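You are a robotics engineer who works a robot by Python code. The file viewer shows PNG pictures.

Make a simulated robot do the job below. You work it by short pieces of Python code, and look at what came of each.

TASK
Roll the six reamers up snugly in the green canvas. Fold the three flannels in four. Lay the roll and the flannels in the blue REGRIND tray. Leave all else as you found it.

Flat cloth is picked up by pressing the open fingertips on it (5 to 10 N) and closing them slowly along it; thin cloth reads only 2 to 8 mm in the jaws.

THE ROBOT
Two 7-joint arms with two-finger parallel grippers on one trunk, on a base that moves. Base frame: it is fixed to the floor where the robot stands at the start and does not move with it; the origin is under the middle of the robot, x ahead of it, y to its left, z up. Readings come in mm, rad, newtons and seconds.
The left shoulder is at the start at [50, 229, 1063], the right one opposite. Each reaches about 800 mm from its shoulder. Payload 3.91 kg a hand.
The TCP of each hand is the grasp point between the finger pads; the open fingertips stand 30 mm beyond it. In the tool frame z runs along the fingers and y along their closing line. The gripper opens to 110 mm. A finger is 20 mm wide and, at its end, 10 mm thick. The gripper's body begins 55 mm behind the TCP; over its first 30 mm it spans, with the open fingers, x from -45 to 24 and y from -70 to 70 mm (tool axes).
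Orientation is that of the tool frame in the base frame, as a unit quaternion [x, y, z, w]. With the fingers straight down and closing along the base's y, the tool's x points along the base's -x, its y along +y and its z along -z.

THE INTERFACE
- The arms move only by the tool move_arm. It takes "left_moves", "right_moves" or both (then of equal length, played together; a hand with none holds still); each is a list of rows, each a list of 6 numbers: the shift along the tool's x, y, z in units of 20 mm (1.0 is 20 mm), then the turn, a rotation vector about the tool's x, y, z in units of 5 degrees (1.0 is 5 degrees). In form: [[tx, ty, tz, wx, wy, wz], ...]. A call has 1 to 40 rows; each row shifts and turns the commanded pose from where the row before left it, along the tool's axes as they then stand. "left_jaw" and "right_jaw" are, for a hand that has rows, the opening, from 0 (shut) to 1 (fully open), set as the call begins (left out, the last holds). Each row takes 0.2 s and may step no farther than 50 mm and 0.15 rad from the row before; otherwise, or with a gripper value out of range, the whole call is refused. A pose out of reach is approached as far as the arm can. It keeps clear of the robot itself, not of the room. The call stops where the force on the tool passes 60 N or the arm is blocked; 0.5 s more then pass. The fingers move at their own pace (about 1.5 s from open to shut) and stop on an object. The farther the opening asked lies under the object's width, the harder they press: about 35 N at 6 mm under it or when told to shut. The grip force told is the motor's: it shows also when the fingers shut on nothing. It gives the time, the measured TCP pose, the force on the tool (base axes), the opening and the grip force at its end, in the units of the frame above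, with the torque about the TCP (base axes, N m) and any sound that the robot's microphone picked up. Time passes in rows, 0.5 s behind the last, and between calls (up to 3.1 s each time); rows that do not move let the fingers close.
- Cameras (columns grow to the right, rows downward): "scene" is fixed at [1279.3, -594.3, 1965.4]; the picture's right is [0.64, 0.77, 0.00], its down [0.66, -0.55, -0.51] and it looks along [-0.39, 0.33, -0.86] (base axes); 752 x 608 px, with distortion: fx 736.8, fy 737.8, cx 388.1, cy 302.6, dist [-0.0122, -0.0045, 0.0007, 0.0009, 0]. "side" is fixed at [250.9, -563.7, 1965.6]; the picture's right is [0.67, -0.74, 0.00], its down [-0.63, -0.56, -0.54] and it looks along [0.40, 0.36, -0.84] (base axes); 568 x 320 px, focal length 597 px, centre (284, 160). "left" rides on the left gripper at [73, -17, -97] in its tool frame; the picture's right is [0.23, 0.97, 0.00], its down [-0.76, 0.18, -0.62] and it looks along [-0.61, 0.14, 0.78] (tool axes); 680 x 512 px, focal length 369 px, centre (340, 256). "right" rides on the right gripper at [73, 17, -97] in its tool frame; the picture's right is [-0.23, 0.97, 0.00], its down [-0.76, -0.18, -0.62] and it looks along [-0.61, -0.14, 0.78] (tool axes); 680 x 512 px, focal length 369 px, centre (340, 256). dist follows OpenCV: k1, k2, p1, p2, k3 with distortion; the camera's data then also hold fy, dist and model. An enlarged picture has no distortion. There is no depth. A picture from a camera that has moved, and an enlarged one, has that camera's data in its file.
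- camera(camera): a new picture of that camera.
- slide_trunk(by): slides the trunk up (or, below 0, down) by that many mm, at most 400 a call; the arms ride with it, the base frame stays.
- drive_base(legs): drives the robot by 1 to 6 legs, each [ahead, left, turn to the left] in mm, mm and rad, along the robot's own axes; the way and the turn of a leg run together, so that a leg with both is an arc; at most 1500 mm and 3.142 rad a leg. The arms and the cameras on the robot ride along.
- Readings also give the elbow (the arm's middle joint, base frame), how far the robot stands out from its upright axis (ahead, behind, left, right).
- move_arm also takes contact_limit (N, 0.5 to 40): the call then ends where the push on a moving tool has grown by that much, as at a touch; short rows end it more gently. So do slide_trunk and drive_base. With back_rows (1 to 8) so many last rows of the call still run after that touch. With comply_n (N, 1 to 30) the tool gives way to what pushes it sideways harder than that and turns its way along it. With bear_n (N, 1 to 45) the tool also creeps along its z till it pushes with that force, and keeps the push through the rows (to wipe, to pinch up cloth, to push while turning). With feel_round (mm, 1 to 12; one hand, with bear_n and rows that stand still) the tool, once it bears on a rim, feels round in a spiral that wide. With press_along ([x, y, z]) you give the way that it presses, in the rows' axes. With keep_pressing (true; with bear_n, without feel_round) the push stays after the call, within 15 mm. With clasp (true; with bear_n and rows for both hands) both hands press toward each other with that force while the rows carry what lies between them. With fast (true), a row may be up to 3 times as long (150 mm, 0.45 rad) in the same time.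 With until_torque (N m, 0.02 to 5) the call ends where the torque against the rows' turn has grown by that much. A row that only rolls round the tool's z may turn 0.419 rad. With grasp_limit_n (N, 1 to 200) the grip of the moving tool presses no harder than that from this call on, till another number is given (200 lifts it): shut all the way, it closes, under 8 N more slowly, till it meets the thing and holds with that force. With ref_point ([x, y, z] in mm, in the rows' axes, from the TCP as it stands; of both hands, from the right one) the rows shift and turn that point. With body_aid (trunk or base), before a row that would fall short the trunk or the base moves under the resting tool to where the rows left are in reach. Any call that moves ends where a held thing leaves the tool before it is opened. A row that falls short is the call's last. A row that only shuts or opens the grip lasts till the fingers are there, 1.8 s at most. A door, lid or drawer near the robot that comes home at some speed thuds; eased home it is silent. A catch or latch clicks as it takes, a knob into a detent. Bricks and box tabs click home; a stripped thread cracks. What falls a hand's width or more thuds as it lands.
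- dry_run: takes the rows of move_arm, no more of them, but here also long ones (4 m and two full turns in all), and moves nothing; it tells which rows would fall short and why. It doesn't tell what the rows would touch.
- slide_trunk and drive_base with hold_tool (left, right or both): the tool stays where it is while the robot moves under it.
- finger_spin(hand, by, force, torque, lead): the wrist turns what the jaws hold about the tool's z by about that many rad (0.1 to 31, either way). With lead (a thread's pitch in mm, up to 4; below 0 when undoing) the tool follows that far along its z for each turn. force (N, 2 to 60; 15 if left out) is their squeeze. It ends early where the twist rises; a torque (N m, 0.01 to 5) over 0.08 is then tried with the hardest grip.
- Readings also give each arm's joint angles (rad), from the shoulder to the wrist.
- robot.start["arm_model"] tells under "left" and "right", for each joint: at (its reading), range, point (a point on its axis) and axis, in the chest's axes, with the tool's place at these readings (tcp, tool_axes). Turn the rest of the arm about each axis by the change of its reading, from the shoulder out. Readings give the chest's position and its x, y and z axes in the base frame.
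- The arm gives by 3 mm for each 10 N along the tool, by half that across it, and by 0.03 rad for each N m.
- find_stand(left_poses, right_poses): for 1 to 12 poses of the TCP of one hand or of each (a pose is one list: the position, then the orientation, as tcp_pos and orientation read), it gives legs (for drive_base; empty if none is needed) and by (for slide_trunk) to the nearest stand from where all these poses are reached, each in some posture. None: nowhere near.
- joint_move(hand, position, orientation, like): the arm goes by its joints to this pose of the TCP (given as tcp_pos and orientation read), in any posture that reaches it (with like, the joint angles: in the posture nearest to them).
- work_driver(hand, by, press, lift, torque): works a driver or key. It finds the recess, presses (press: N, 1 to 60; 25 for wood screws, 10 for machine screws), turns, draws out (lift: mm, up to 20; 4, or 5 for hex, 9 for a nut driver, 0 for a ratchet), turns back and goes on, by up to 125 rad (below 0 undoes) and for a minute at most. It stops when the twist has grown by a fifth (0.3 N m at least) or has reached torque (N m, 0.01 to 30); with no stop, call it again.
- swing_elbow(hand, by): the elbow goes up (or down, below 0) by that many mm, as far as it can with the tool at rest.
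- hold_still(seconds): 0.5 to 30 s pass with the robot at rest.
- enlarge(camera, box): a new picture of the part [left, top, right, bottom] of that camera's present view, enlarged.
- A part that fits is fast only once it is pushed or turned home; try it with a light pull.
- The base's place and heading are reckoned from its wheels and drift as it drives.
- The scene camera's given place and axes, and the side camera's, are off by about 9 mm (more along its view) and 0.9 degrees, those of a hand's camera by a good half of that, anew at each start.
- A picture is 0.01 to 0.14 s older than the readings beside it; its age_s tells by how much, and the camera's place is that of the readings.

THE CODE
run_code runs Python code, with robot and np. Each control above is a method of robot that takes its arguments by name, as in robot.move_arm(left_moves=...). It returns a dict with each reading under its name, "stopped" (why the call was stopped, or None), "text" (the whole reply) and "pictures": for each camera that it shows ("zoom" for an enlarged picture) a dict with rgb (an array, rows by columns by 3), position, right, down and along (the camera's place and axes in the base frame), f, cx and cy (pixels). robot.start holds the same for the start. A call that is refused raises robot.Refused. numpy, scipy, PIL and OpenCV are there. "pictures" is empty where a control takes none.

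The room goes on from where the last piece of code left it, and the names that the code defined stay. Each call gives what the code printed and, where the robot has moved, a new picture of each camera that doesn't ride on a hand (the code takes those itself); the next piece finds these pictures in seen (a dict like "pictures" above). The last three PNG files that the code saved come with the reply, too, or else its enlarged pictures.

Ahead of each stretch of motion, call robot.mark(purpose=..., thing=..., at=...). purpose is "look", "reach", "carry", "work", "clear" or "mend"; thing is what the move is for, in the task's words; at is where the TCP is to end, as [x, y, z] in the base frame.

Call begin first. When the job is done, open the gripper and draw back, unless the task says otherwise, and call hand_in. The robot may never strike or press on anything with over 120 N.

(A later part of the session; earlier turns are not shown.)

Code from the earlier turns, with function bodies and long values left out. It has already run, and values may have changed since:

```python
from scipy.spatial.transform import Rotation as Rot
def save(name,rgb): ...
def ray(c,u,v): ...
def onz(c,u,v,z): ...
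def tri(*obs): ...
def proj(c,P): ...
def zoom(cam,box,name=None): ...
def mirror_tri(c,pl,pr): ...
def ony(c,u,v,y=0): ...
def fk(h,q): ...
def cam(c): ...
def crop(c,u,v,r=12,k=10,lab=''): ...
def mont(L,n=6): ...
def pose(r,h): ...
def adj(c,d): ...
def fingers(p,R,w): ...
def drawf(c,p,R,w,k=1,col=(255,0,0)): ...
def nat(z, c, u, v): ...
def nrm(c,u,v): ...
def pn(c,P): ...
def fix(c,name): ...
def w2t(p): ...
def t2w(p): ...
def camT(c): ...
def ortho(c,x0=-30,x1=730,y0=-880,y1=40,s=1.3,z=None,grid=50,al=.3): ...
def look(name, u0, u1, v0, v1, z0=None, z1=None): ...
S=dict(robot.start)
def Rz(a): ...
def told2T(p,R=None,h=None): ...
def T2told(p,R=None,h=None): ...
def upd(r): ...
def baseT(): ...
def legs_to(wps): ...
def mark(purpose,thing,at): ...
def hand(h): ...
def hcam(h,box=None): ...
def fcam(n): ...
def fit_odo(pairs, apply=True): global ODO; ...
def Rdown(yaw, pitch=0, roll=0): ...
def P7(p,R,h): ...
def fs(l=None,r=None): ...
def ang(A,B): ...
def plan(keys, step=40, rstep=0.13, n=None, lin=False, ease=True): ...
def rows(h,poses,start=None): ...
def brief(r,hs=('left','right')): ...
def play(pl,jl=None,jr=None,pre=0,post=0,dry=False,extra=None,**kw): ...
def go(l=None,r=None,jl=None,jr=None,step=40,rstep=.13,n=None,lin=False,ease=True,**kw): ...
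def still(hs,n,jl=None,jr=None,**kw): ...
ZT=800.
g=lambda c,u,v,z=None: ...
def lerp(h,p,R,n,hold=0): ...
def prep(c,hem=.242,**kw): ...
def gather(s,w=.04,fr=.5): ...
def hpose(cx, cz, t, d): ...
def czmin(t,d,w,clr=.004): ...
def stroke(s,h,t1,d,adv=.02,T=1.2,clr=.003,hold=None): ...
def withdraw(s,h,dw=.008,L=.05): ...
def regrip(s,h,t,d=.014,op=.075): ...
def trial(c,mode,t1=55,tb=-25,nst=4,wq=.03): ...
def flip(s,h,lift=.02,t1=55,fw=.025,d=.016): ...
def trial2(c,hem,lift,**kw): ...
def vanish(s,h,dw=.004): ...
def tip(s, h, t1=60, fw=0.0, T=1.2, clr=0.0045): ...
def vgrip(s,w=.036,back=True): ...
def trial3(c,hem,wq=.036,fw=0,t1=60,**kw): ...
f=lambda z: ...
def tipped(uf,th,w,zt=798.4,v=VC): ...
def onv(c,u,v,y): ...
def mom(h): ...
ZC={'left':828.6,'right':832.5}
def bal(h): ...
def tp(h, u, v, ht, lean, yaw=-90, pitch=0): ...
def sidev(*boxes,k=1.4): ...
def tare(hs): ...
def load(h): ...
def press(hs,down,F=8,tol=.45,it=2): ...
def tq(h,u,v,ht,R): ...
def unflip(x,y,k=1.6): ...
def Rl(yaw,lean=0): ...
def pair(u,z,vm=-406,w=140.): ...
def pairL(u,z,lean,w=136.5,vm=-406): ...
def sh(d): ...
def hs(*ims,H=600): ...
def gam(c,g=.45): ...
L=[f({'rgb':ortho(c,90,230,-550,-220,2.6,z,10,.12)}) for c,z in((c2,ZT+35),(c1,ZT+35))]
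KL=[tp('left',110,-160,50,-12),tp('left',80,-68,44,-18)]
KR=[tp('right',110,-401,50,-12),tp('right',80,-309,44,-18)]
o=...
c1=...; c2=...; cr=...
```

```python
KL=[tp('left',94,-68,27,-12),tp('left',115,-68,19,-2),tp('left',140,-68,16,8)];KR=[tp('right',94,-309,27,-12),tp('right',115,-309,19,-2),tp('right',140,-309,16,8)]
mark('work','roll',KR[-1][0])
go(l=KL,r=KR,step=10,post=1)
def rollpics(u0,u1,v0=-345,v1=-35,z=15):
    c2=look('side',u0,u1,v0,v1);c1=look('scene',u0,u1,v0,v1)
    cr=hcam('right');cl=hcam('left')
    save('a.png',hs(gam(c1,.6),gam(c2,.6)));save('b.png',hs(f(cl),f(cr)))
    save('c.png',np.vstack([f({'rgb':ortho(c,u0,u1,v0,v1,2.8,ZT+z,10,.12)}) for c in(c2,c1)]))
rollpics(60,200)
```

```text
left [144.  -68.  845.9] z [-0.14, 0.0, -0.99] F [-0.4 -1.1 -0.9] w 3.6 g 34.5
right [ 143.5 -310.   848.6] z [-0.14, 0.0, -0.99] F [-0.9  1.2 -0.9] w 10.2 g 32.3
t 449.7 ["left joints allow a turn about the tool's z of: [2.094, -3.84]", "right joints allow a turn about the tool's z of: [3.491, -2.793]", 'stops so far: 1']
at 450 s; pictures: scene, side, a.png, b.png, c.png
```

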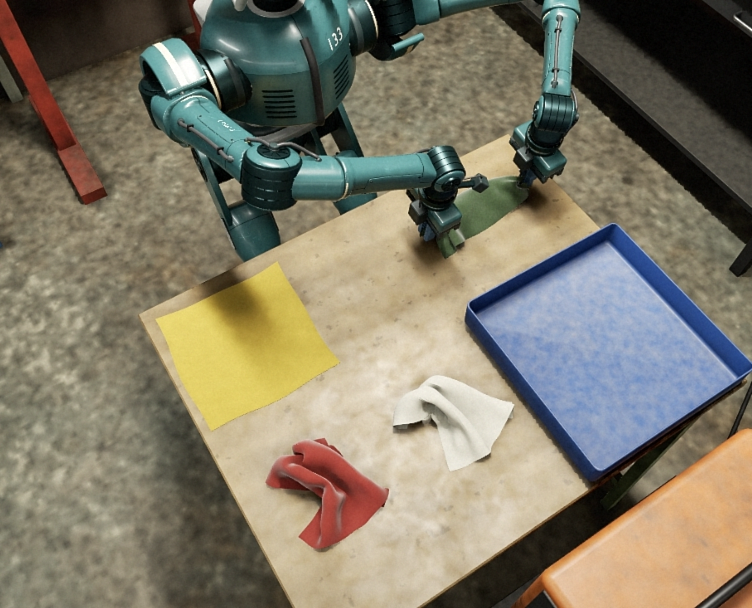

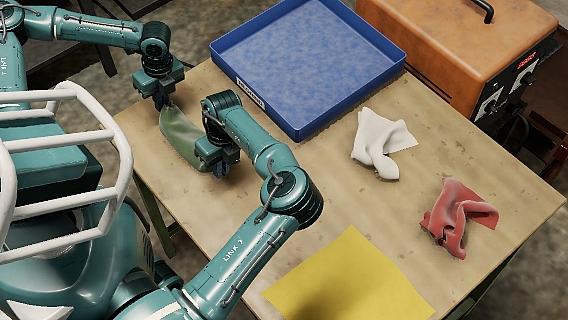

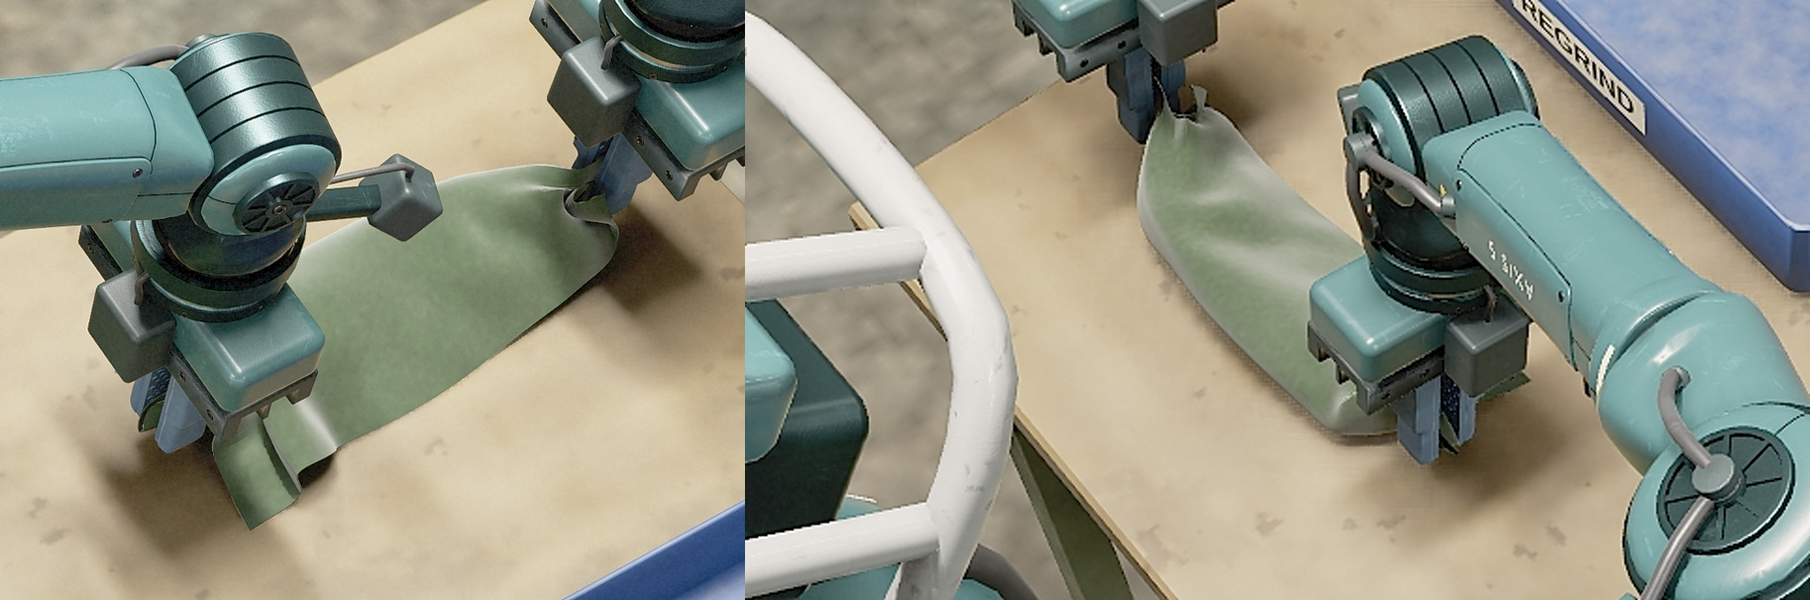

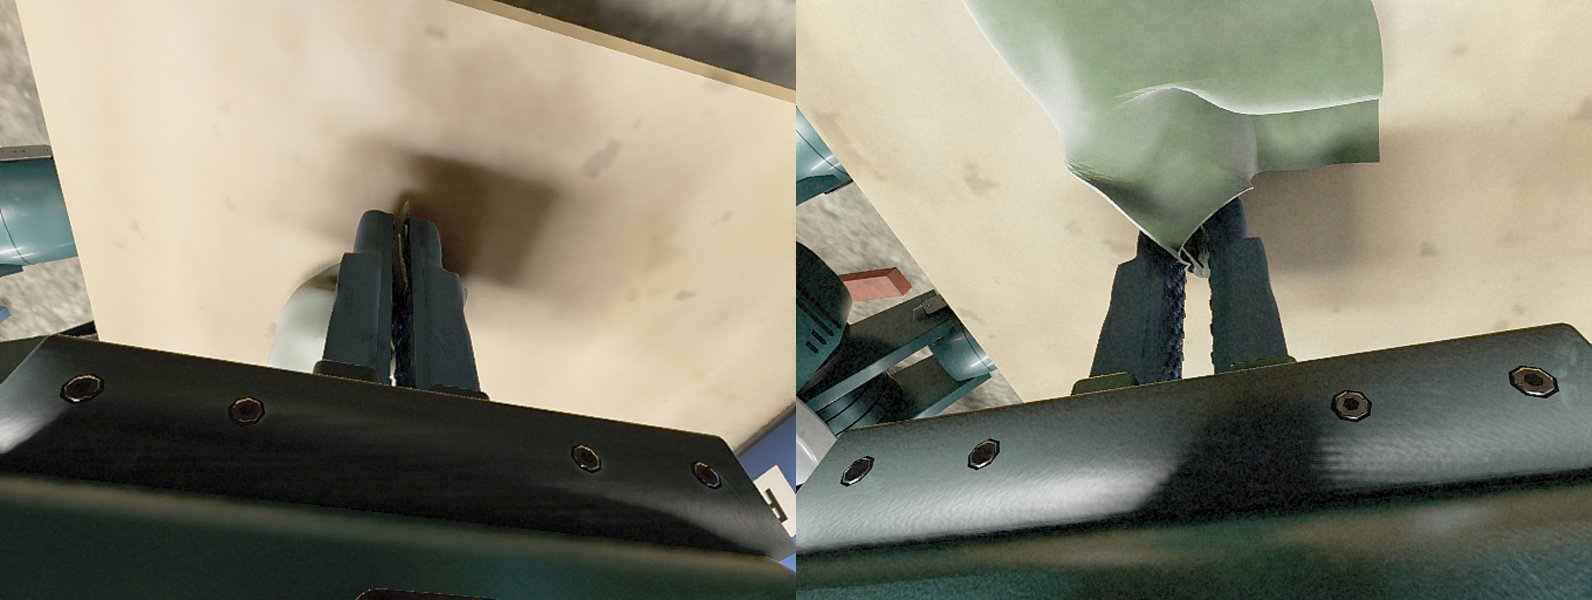

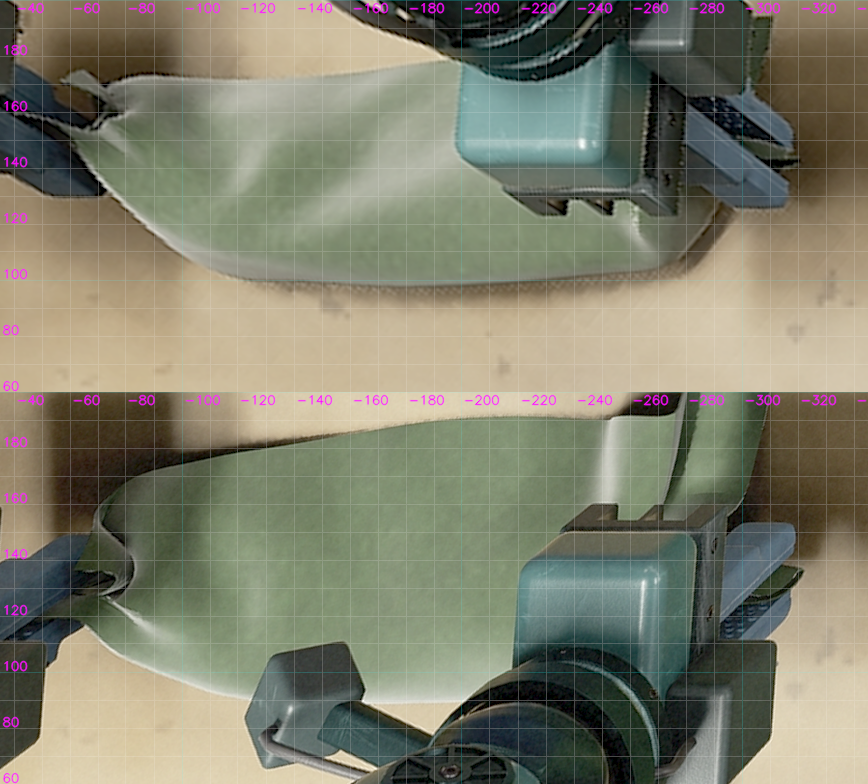

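```python
cs=fcam('scene');cd=fcam('side')
print(type(cs),cs['position'])
a=zoom('scene',[480,0,752,260]);b=zoom('side',[0,0,260,150])
save('a.png',hs(gam(a,.5),gam(b,.5)))
for px in[(545,45),(650,130),(750,205),(630,5),(750,100)]:
    print(px,[onz(cs,*px,z).round().tolist() for z in(0,400,800)])
print(S['left_elbow'] if 'left_elbow' in S else [k for k in S])
```

```text
<class 'dict'> [ 820.7 -840.5 1969.3]
(545, 45) [[-872.0, 996.0, 0.0], [-528.0, 623.0, 400.0], [-184.0, 250.0, 800.0]]
(650, 130) [[-302.0, 1032.0, 0.0], [-74.0, 651.0, 400.0], [154.0, 271.0, 800.0]]
(750, 205) [[142.0, 1081.0, 0.0], [280.0, 691.0, 400.0], [418.0, 300.0, 800.0]]
(630, 5) [[-882.0, 1460.0, -0.0], [-536.0, 993.0, 400.0], [-190.0, 525.0, 800.0]]
(750, 100) [[-217.0, 1466.0, -0.0], [-6.0, 998.0, 400.0], [204.0, 529.0, 800.0]]
[482.1, 464.9, 1102.9]
at 450 s; pictures: a.png
```

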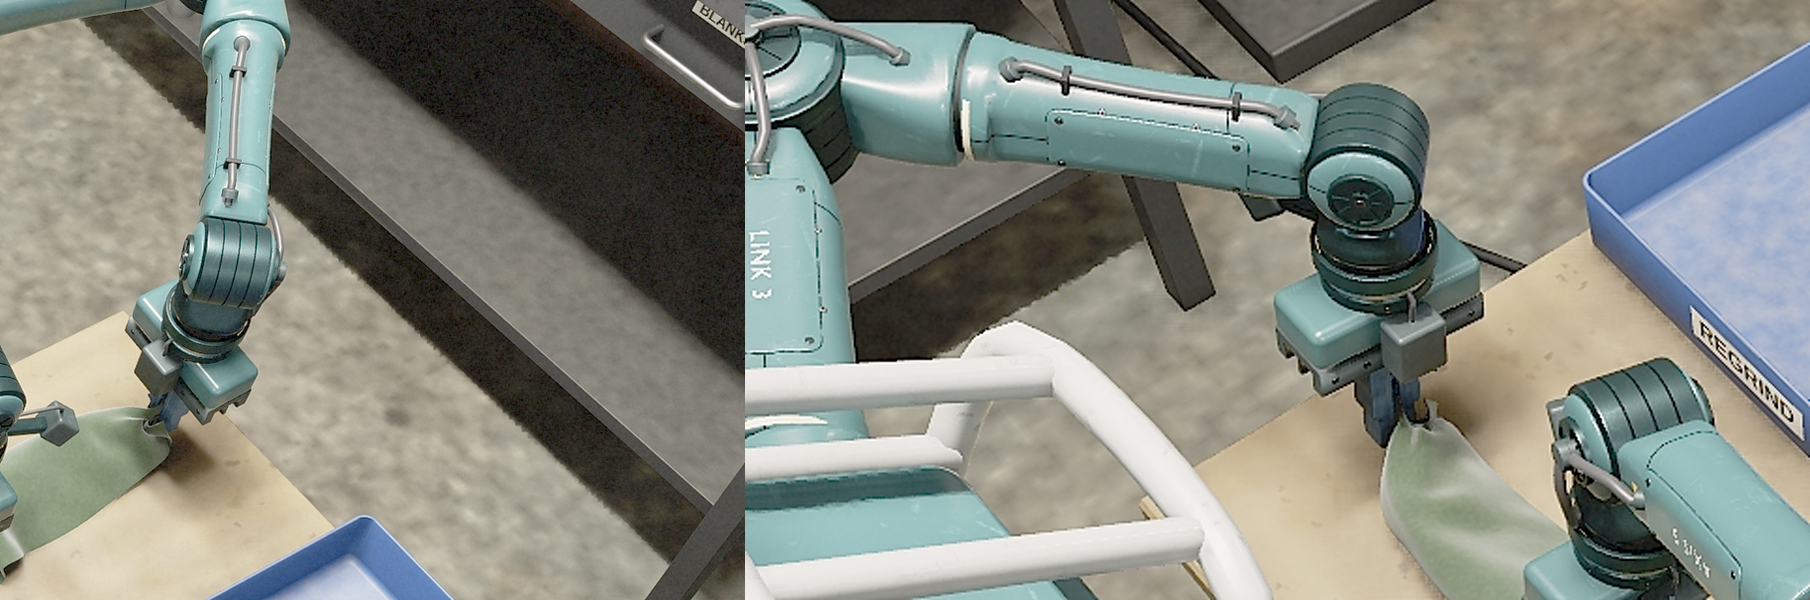

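```python
def gp(h,u,v,ht,pitch=40,spin=0,lean=0):
    s=1 if h=='left' else -1
    R=Rot.from_euler('y',lean,degrees=True).as_matrix()@Rdown(-90,s*pitch)@Rot.from_euler('z',-s*spin,degrees=True).as_matrix()
    return (np.array([u,v,ZC[h]-30+ht])-R@[0,0,20],R)
def both(u,ht,pitch,spin,lean=0,vc=-195,half=119): return gp('left',u,vc+half,ht,pitch,spin,lean),gp('right',u,vc-half,ht,pitch,spin,lean)
def keys(*a): 
    K=[both(*k) for k in a];return dict(l=[k[0] for k in K],r=[k[1] for k in K])
for u0 in(100,125):
    o=go(**keys((135,55,12,0,4,-191,120),(u0,85,40,0),(u0,85,40,70),(u0,85,40,140),(u0+10,80,40,195),(200,35,40,195)),step=30,rstep=.145,ease=False,dry=True)
```

```text
32 rows: every row is in reach
32 rows: every row is in reach
at 450 s; pictures: scene, side
```

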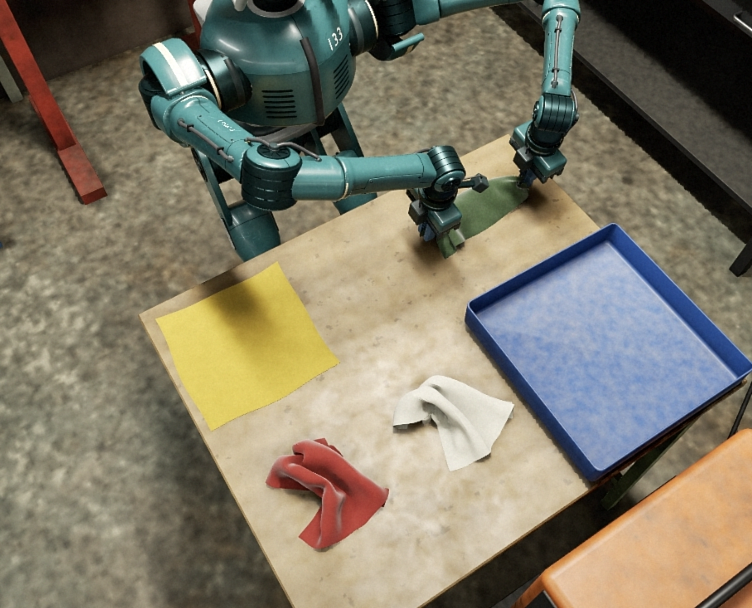

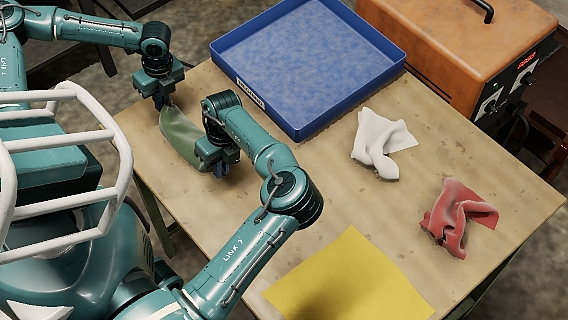

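```python
mark('work','roll',both(115,75,40,0)[1][0])
go(**keys((135,52,12,0,4,-191,120),(115,75,40,0)),step=12,rstep=.09)
rollpics(50,190,-345,-45,50)
```

```text
left [115.6 -63.6 887.4] z [0.01, -0.64, -0.77] F [ 0.6 -2.4 -4.1] w 3.6 g 35.1
right [ 115.7 -326.   892.2] z [-0.0, 0.64, -0.77] F [-0.6  2.5 -3.8] w 10.2 g 32.7
t 452.8 ["left joints allow a turn about the tool's z of: [1.571, -4.363]", "right joints allow a turn about the tool's z of: [5.236, -2.967]", 'stops so far: 1']
at 453 s; pictures: scene, side, a.png, b.png, c.png
```

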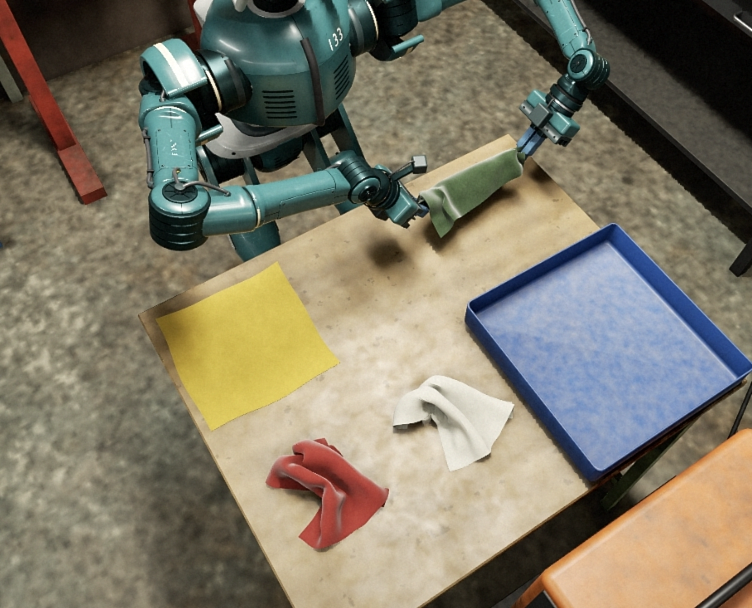

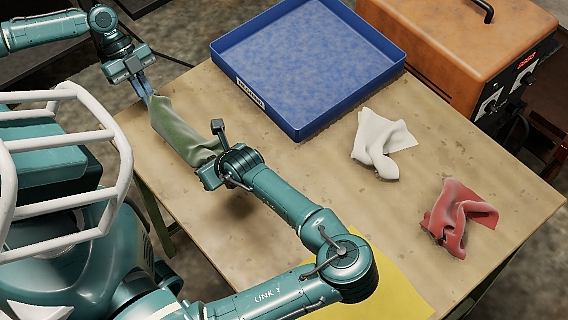

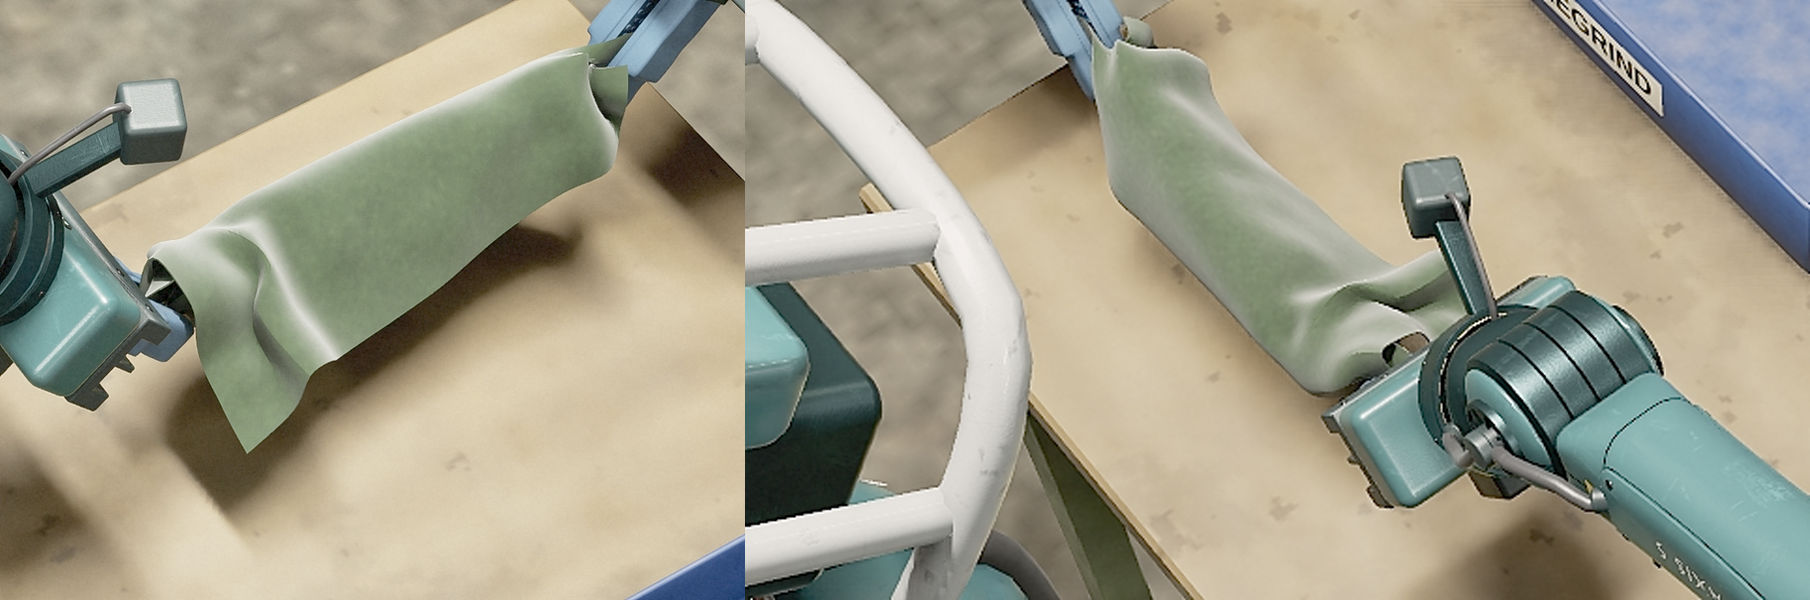

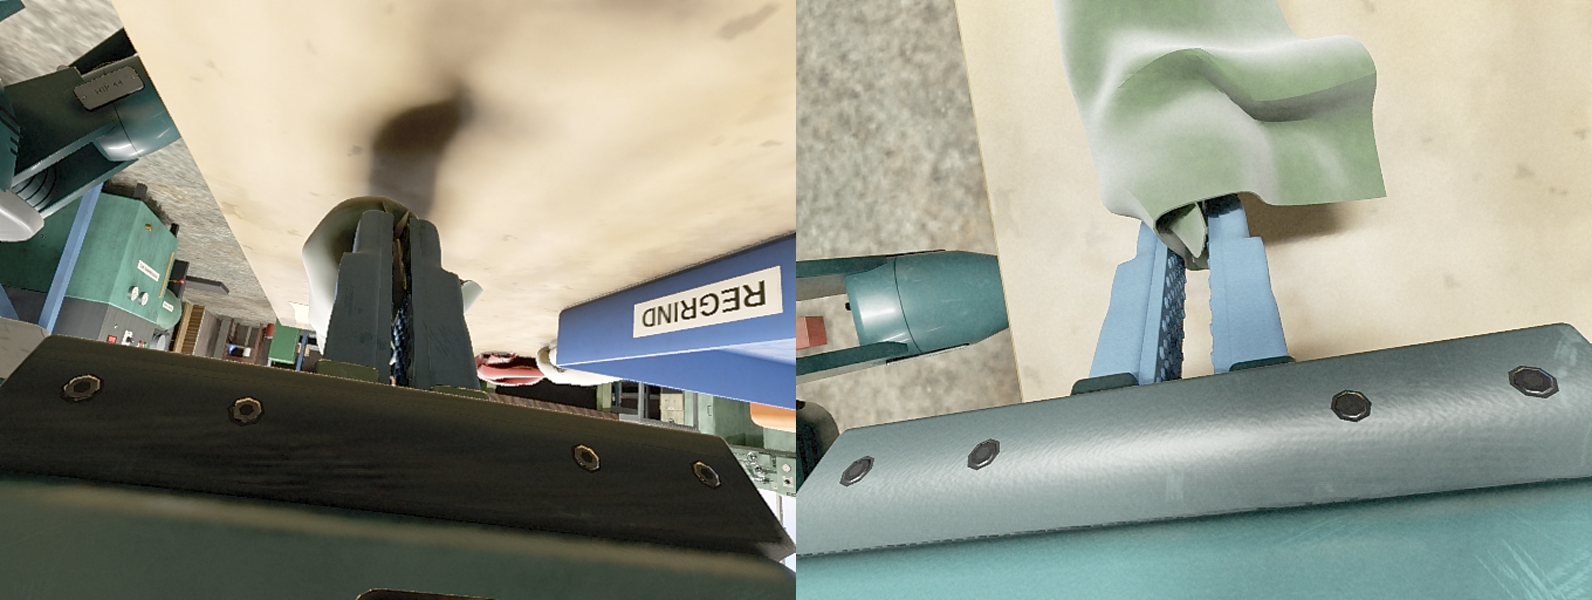

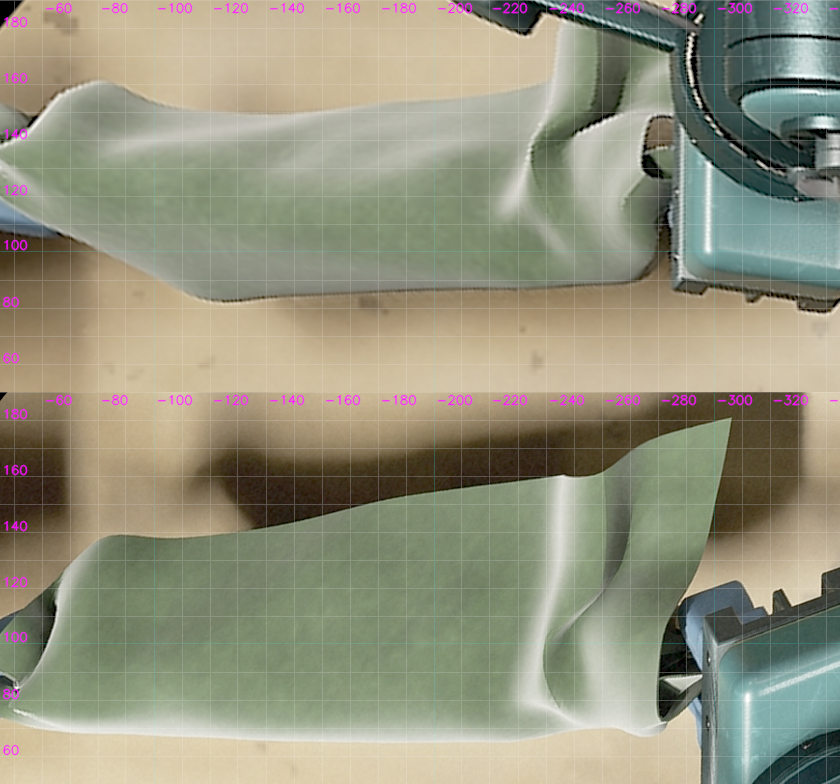

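```python
mark('work','roll',both(115,85,40,90)[1][0])
go(**keys((115,80,40,45,0,-195,120),(115,85,40,90,0,-195,121)),step=12,rstep=.12)
rollpics(50,190,-345,-45,50)
```

```text
left [114.3 -61.2 898.5] z [-0.01, -0.65, -0.76] F [ 0.5 -5.6 -4.3] w 3.6 g 35.7
right [ 114.6 -326.9  902.9] z [-0.0, 0.65, -0.76] F [-0.3  5.9 -3.6] w 3.6 g 9.8
t 456.6 ["left joints allow a turn about the tool's z of: [3.142, -2.793]", "right joints allow a turn about the tool's z of: [3.665, -4.538]", 'stops so far: 1']
at 457 s; pictures: scene, side, a.png, b.png, c.png
```

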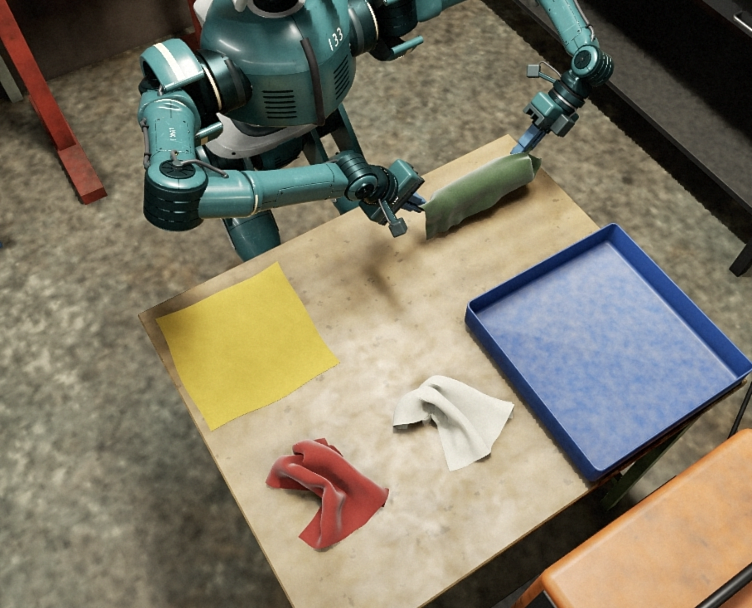

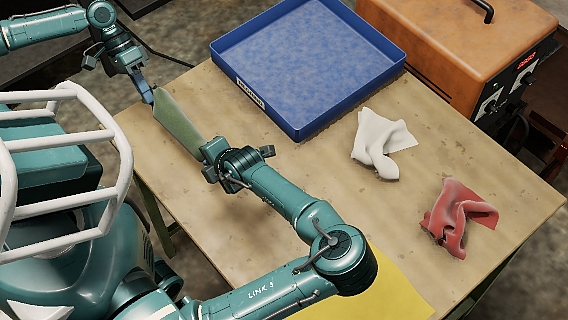

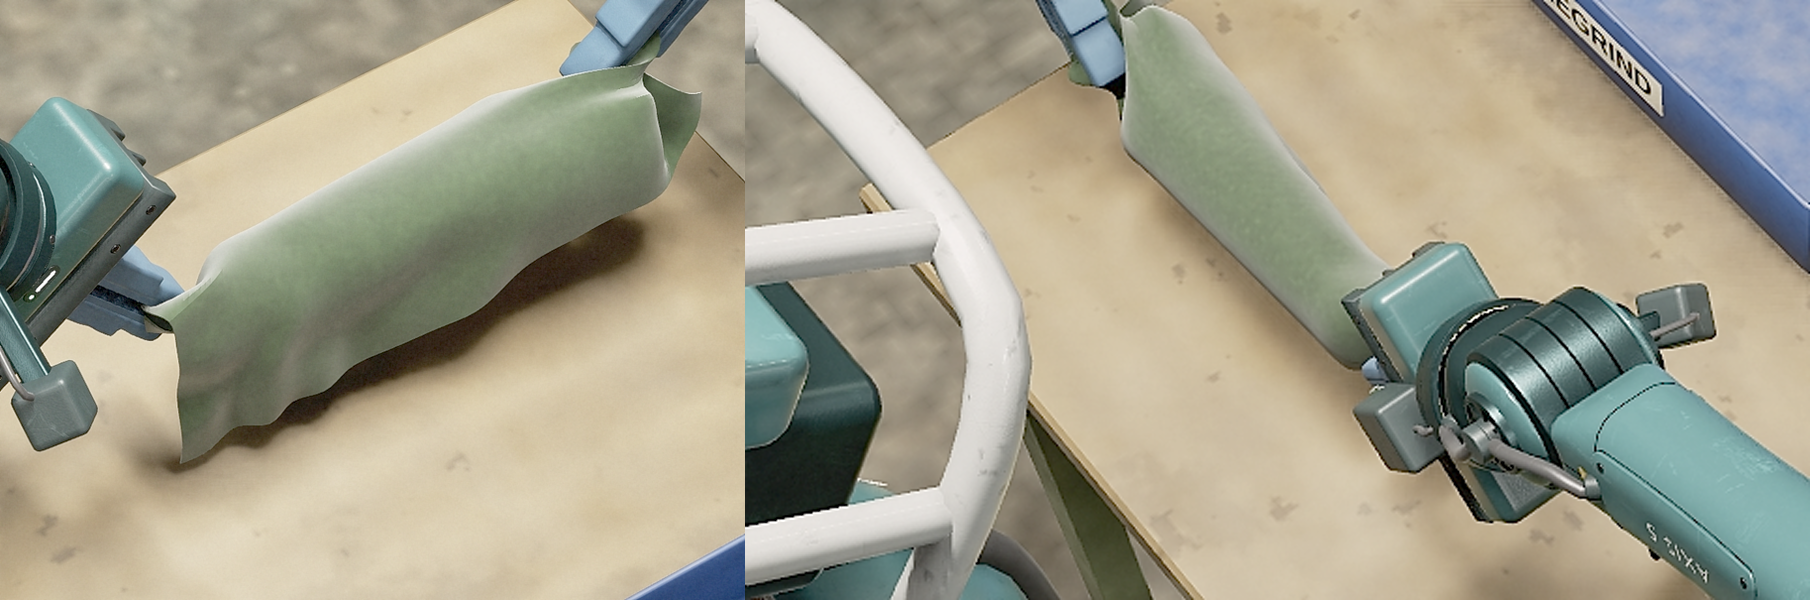

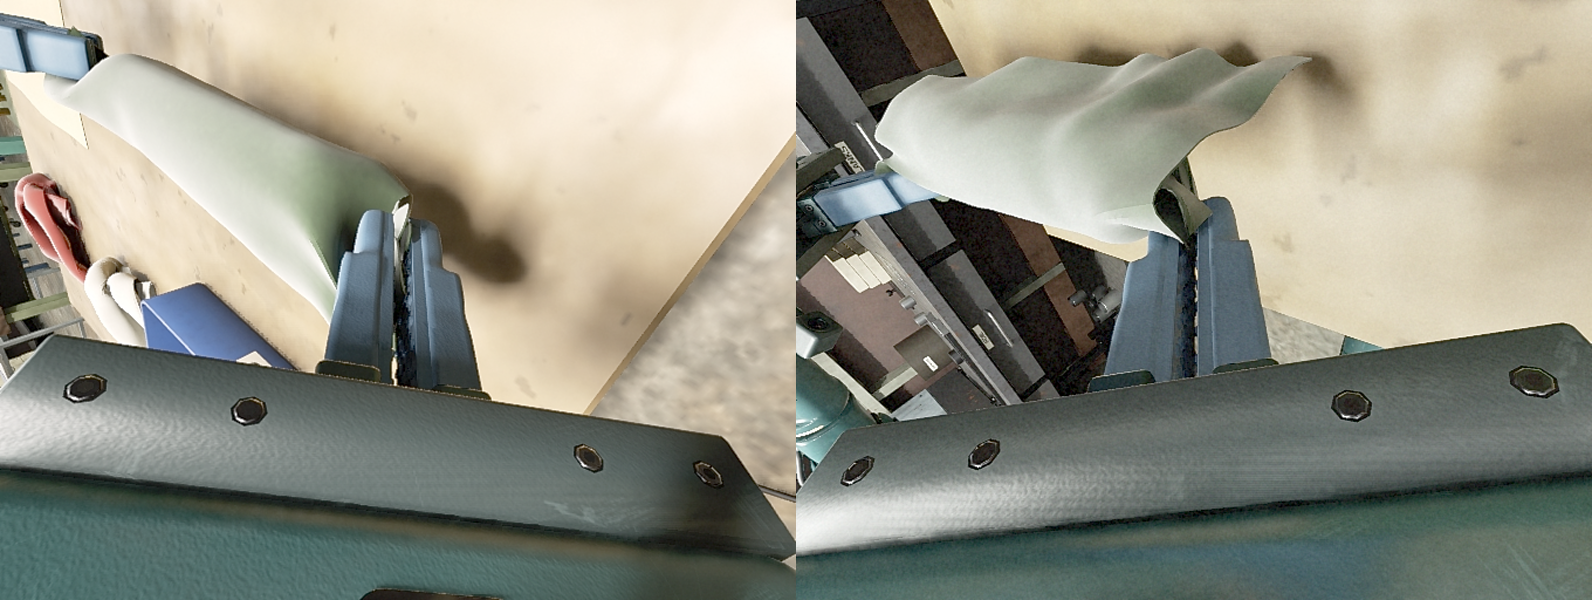

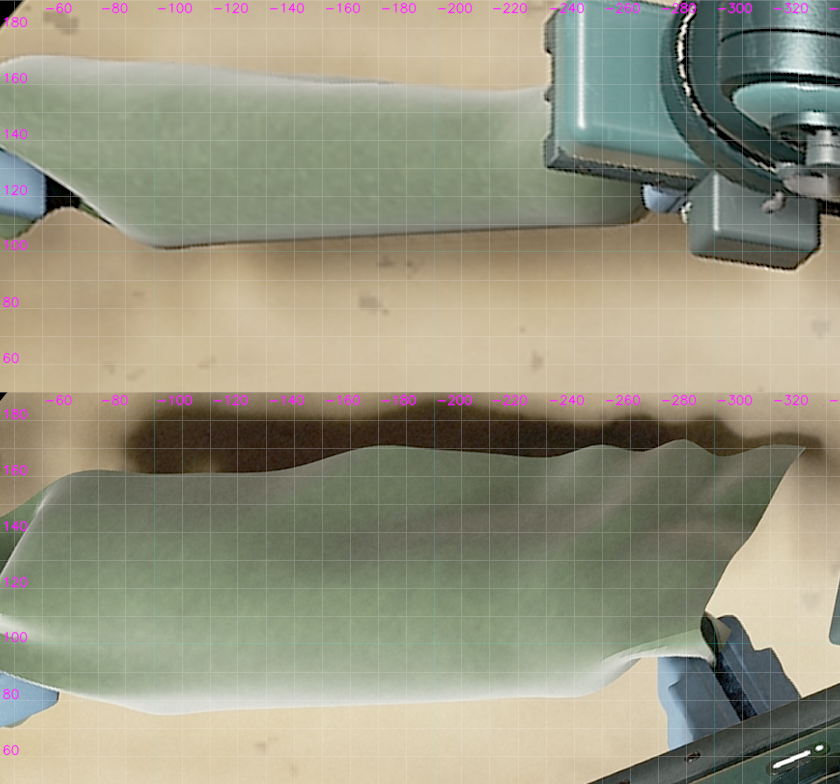

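```python
mark('work','roll',both(155,78,40,140)[1][0])
go(**keys((130,80,40,115,0,-195,118.5),(155,76,40,140,0,-195,116.5)),step=10,rstep=.1,jl=0,jr=0)
rollpics(70,220,-345,-45,50)
```

```text
left [155.3 -66.8 890.2] z [-0.0, -0.65, -0.76] F [ 0.2 -7.6 -4.1] w 3.6 g 35.2
right [ 154.9 -324.5  894.3] z [-0.0, 0.64, -0.77] F [-0.2  7.5 -3.6] w 3.6 g 10.7
t 459.5 ["left joints allow a turn about the tool's z of: [4.014, -1.92]", "right joints allow a turn about the tool's z of: [2.443, -5.236]", 'stops so far: 1']
at 460 s; pictures: scene, side, a.png, b.png, c.png
```

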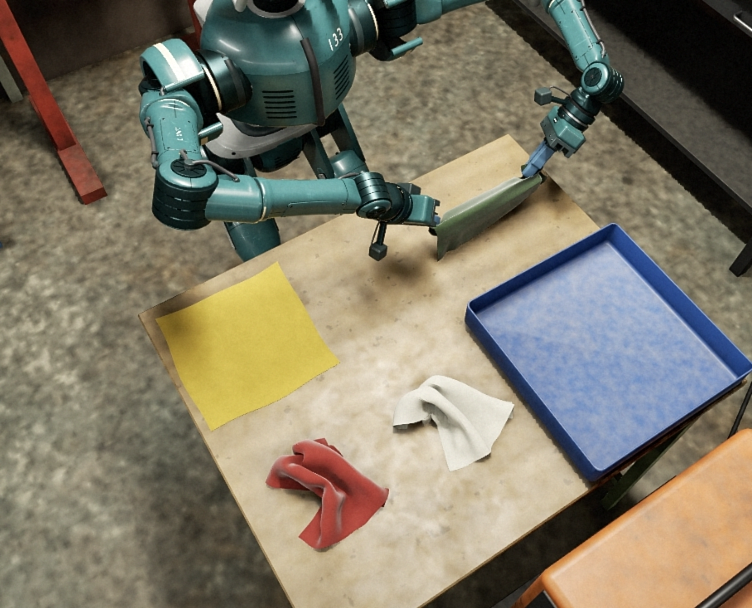

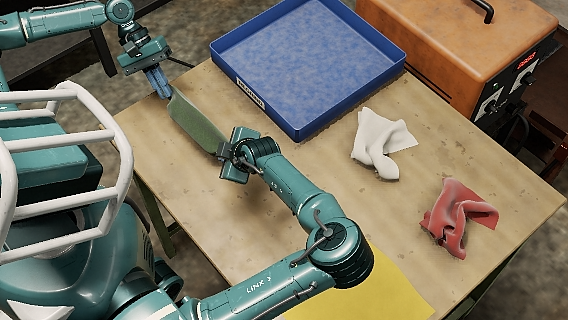

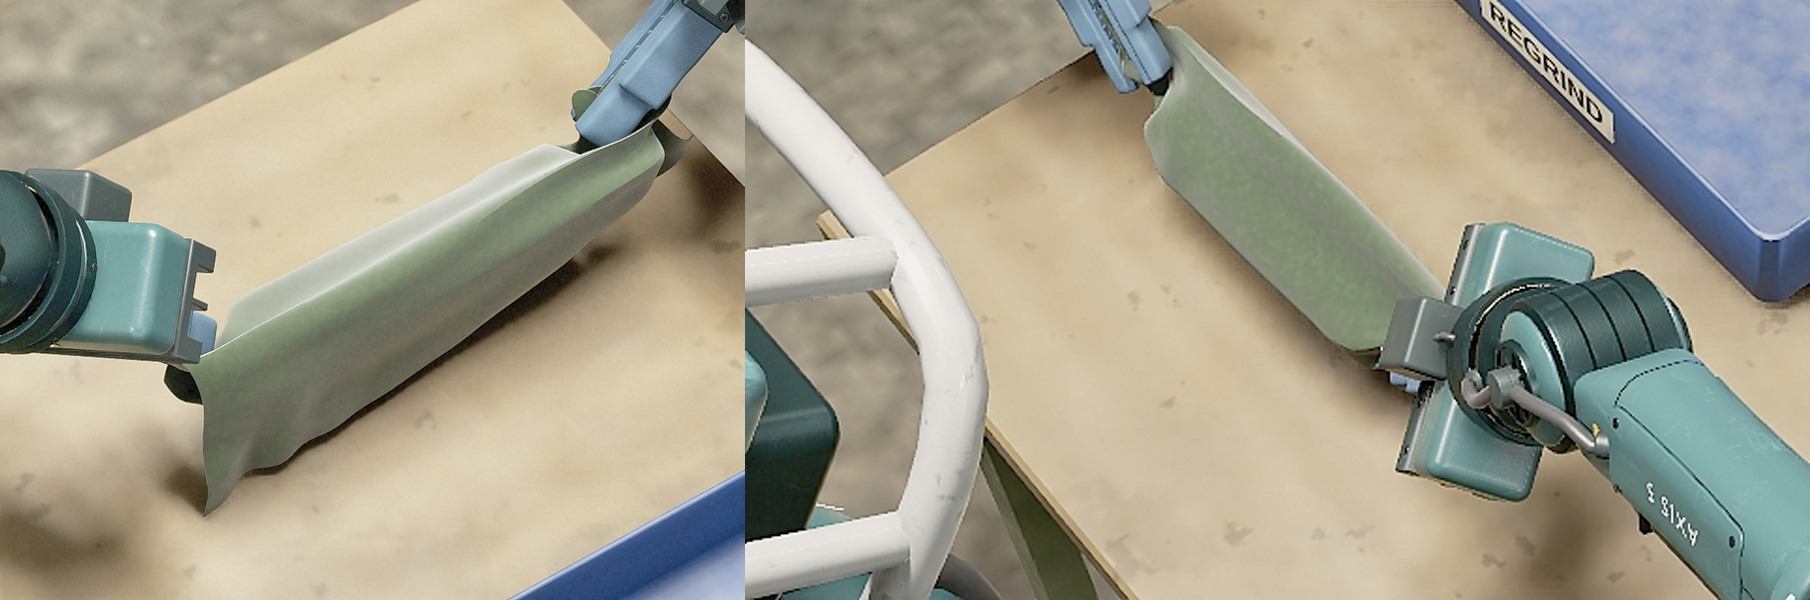

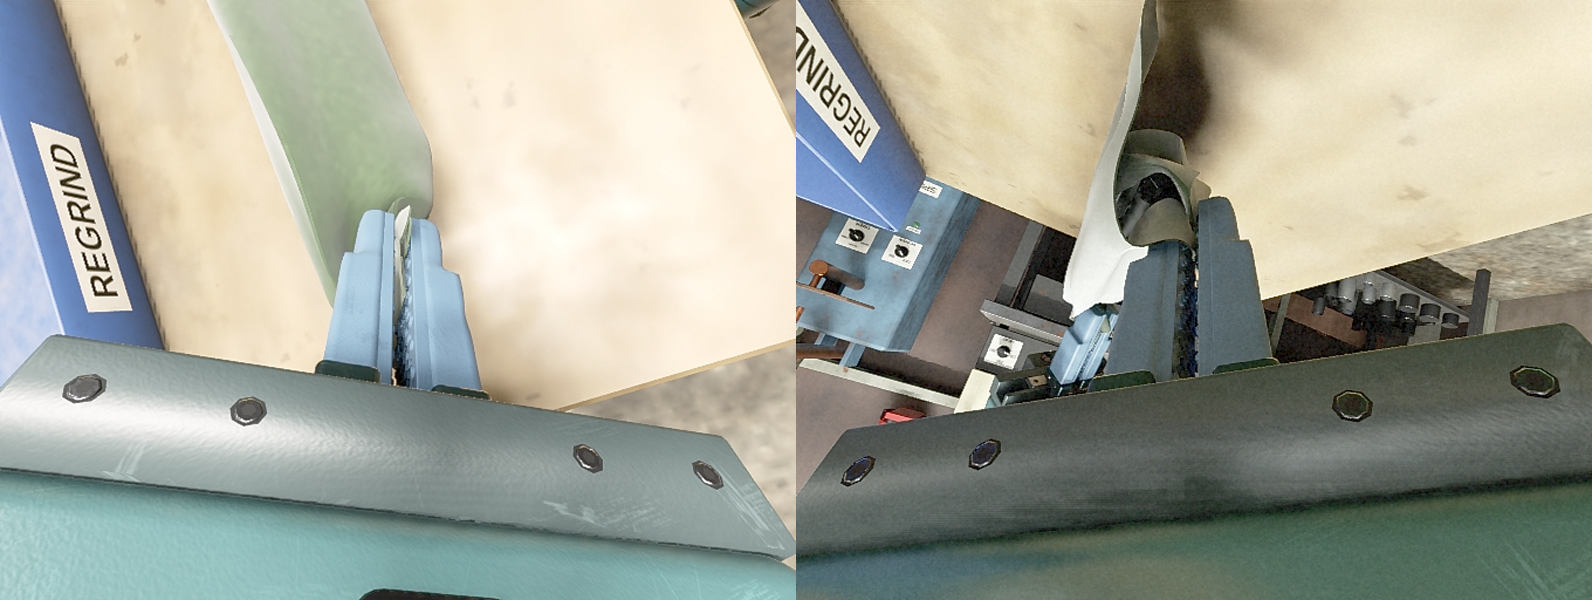

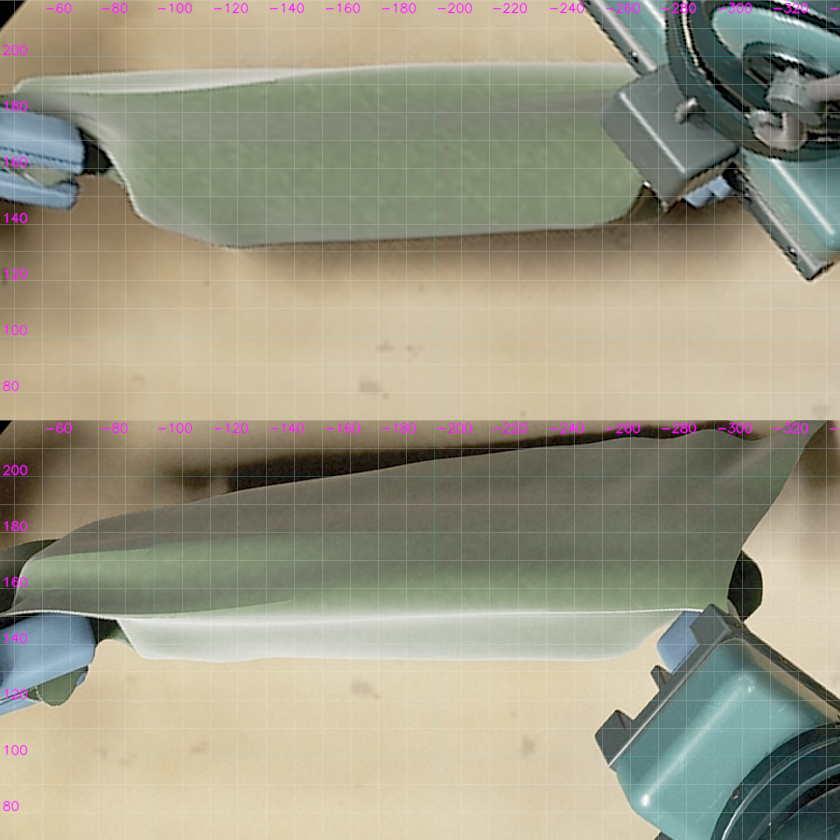

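```python
zr=hcam('right',[215,70,395,280]);zl=hcam('left',[240,110,440,290])
save('a.png',hs(gam(zr,.4),gam(zl,.7),H=800))
print(zr['position'],zr['down'].round(2),zr['right'].round(2))
c1=look('scene',130,200,-340,-270,ZT+10,ZT+90);c2=look('scene',130,200,-120,-50,ZT+10,ZT+90)
save('b.png',hs(gam(c1,.5),gam(c2,.5)))
```

```text
[ 186.3 -433.   928.1] [-0.4  0.1  0.9] [-0.9 -0.3 -0.3]
at 460 s; pictures: b.png
```

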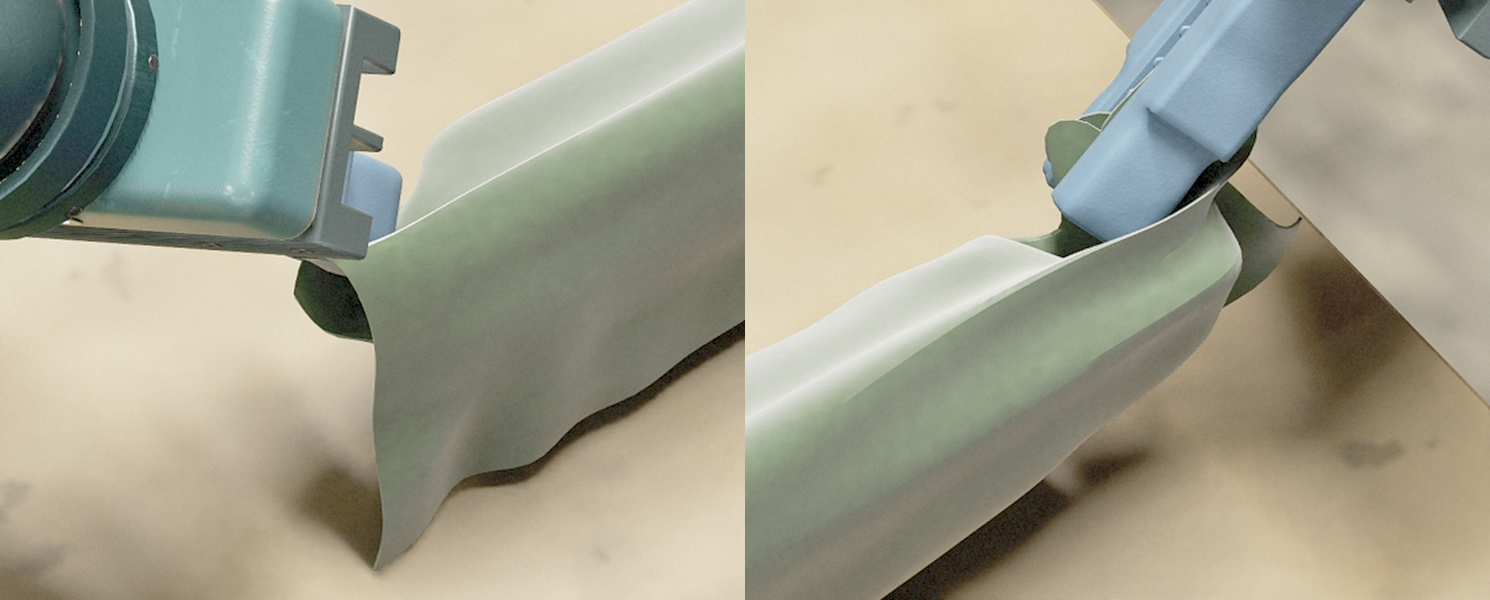

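```python
save('d.png',hs(gam(zr,.4)[::-1,::-1],H=640))
zr2=hcam('right',[255,110,355,220]);save('e.png',hs(gam(zr2,.33)[::-1,::-1],H=640))
```

```text
at 460 s; pictures: d.png, e.png
```

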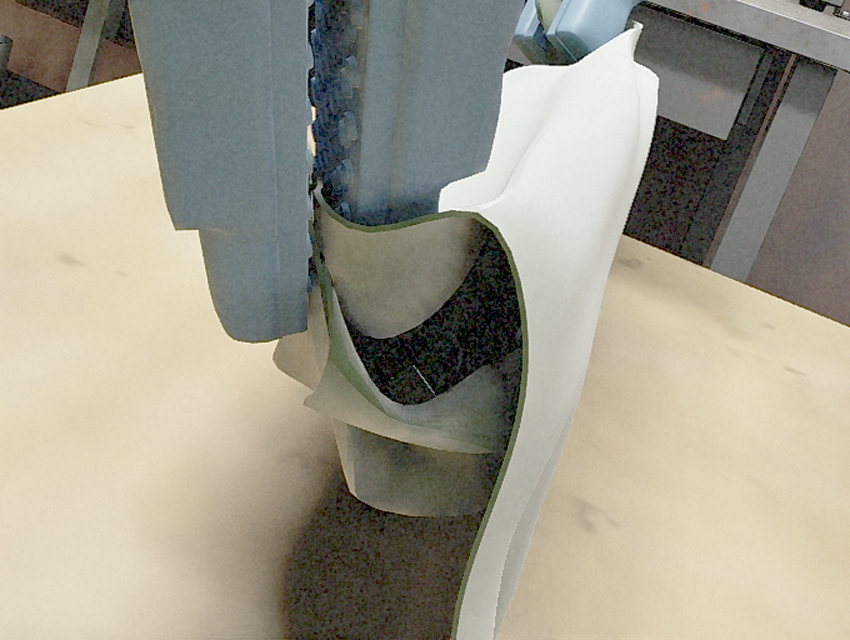

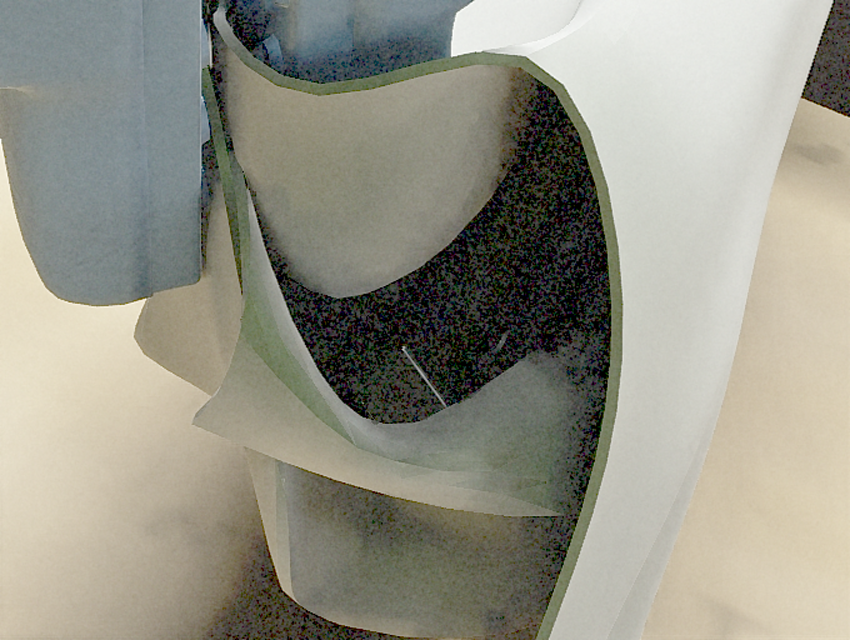

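```python
mark('work','roll',both(188,48,40,140)[1][0])
go(**keys((170,68,40,140,0,-195,116),(188,50,40,140,0,-195,115.5)),step=8,rstep=.1)
rollpics(100,240,-345,-45,20)
```

```text
left [187.8 -65.9 864.7] z [-0.0, -0.64, -0.77] F [-0.  -6.4 -3.9] w 3.6 g 34.8
right [ 187.8 -323.5  868.7] z [0.0, 0.64, -0.77] F [-0.6  6.5 -2.4] w 3.6 g 9.9
t 461.6 ["left joints allow a turn about the tool's z of: [4.014, -2.094]", "right joints allow a turn about the tool's z of: [2.269, -5.061]", 'stops so far: 1']
at 462 s; pictures: scene, side, a.png, b.png, c.png
```

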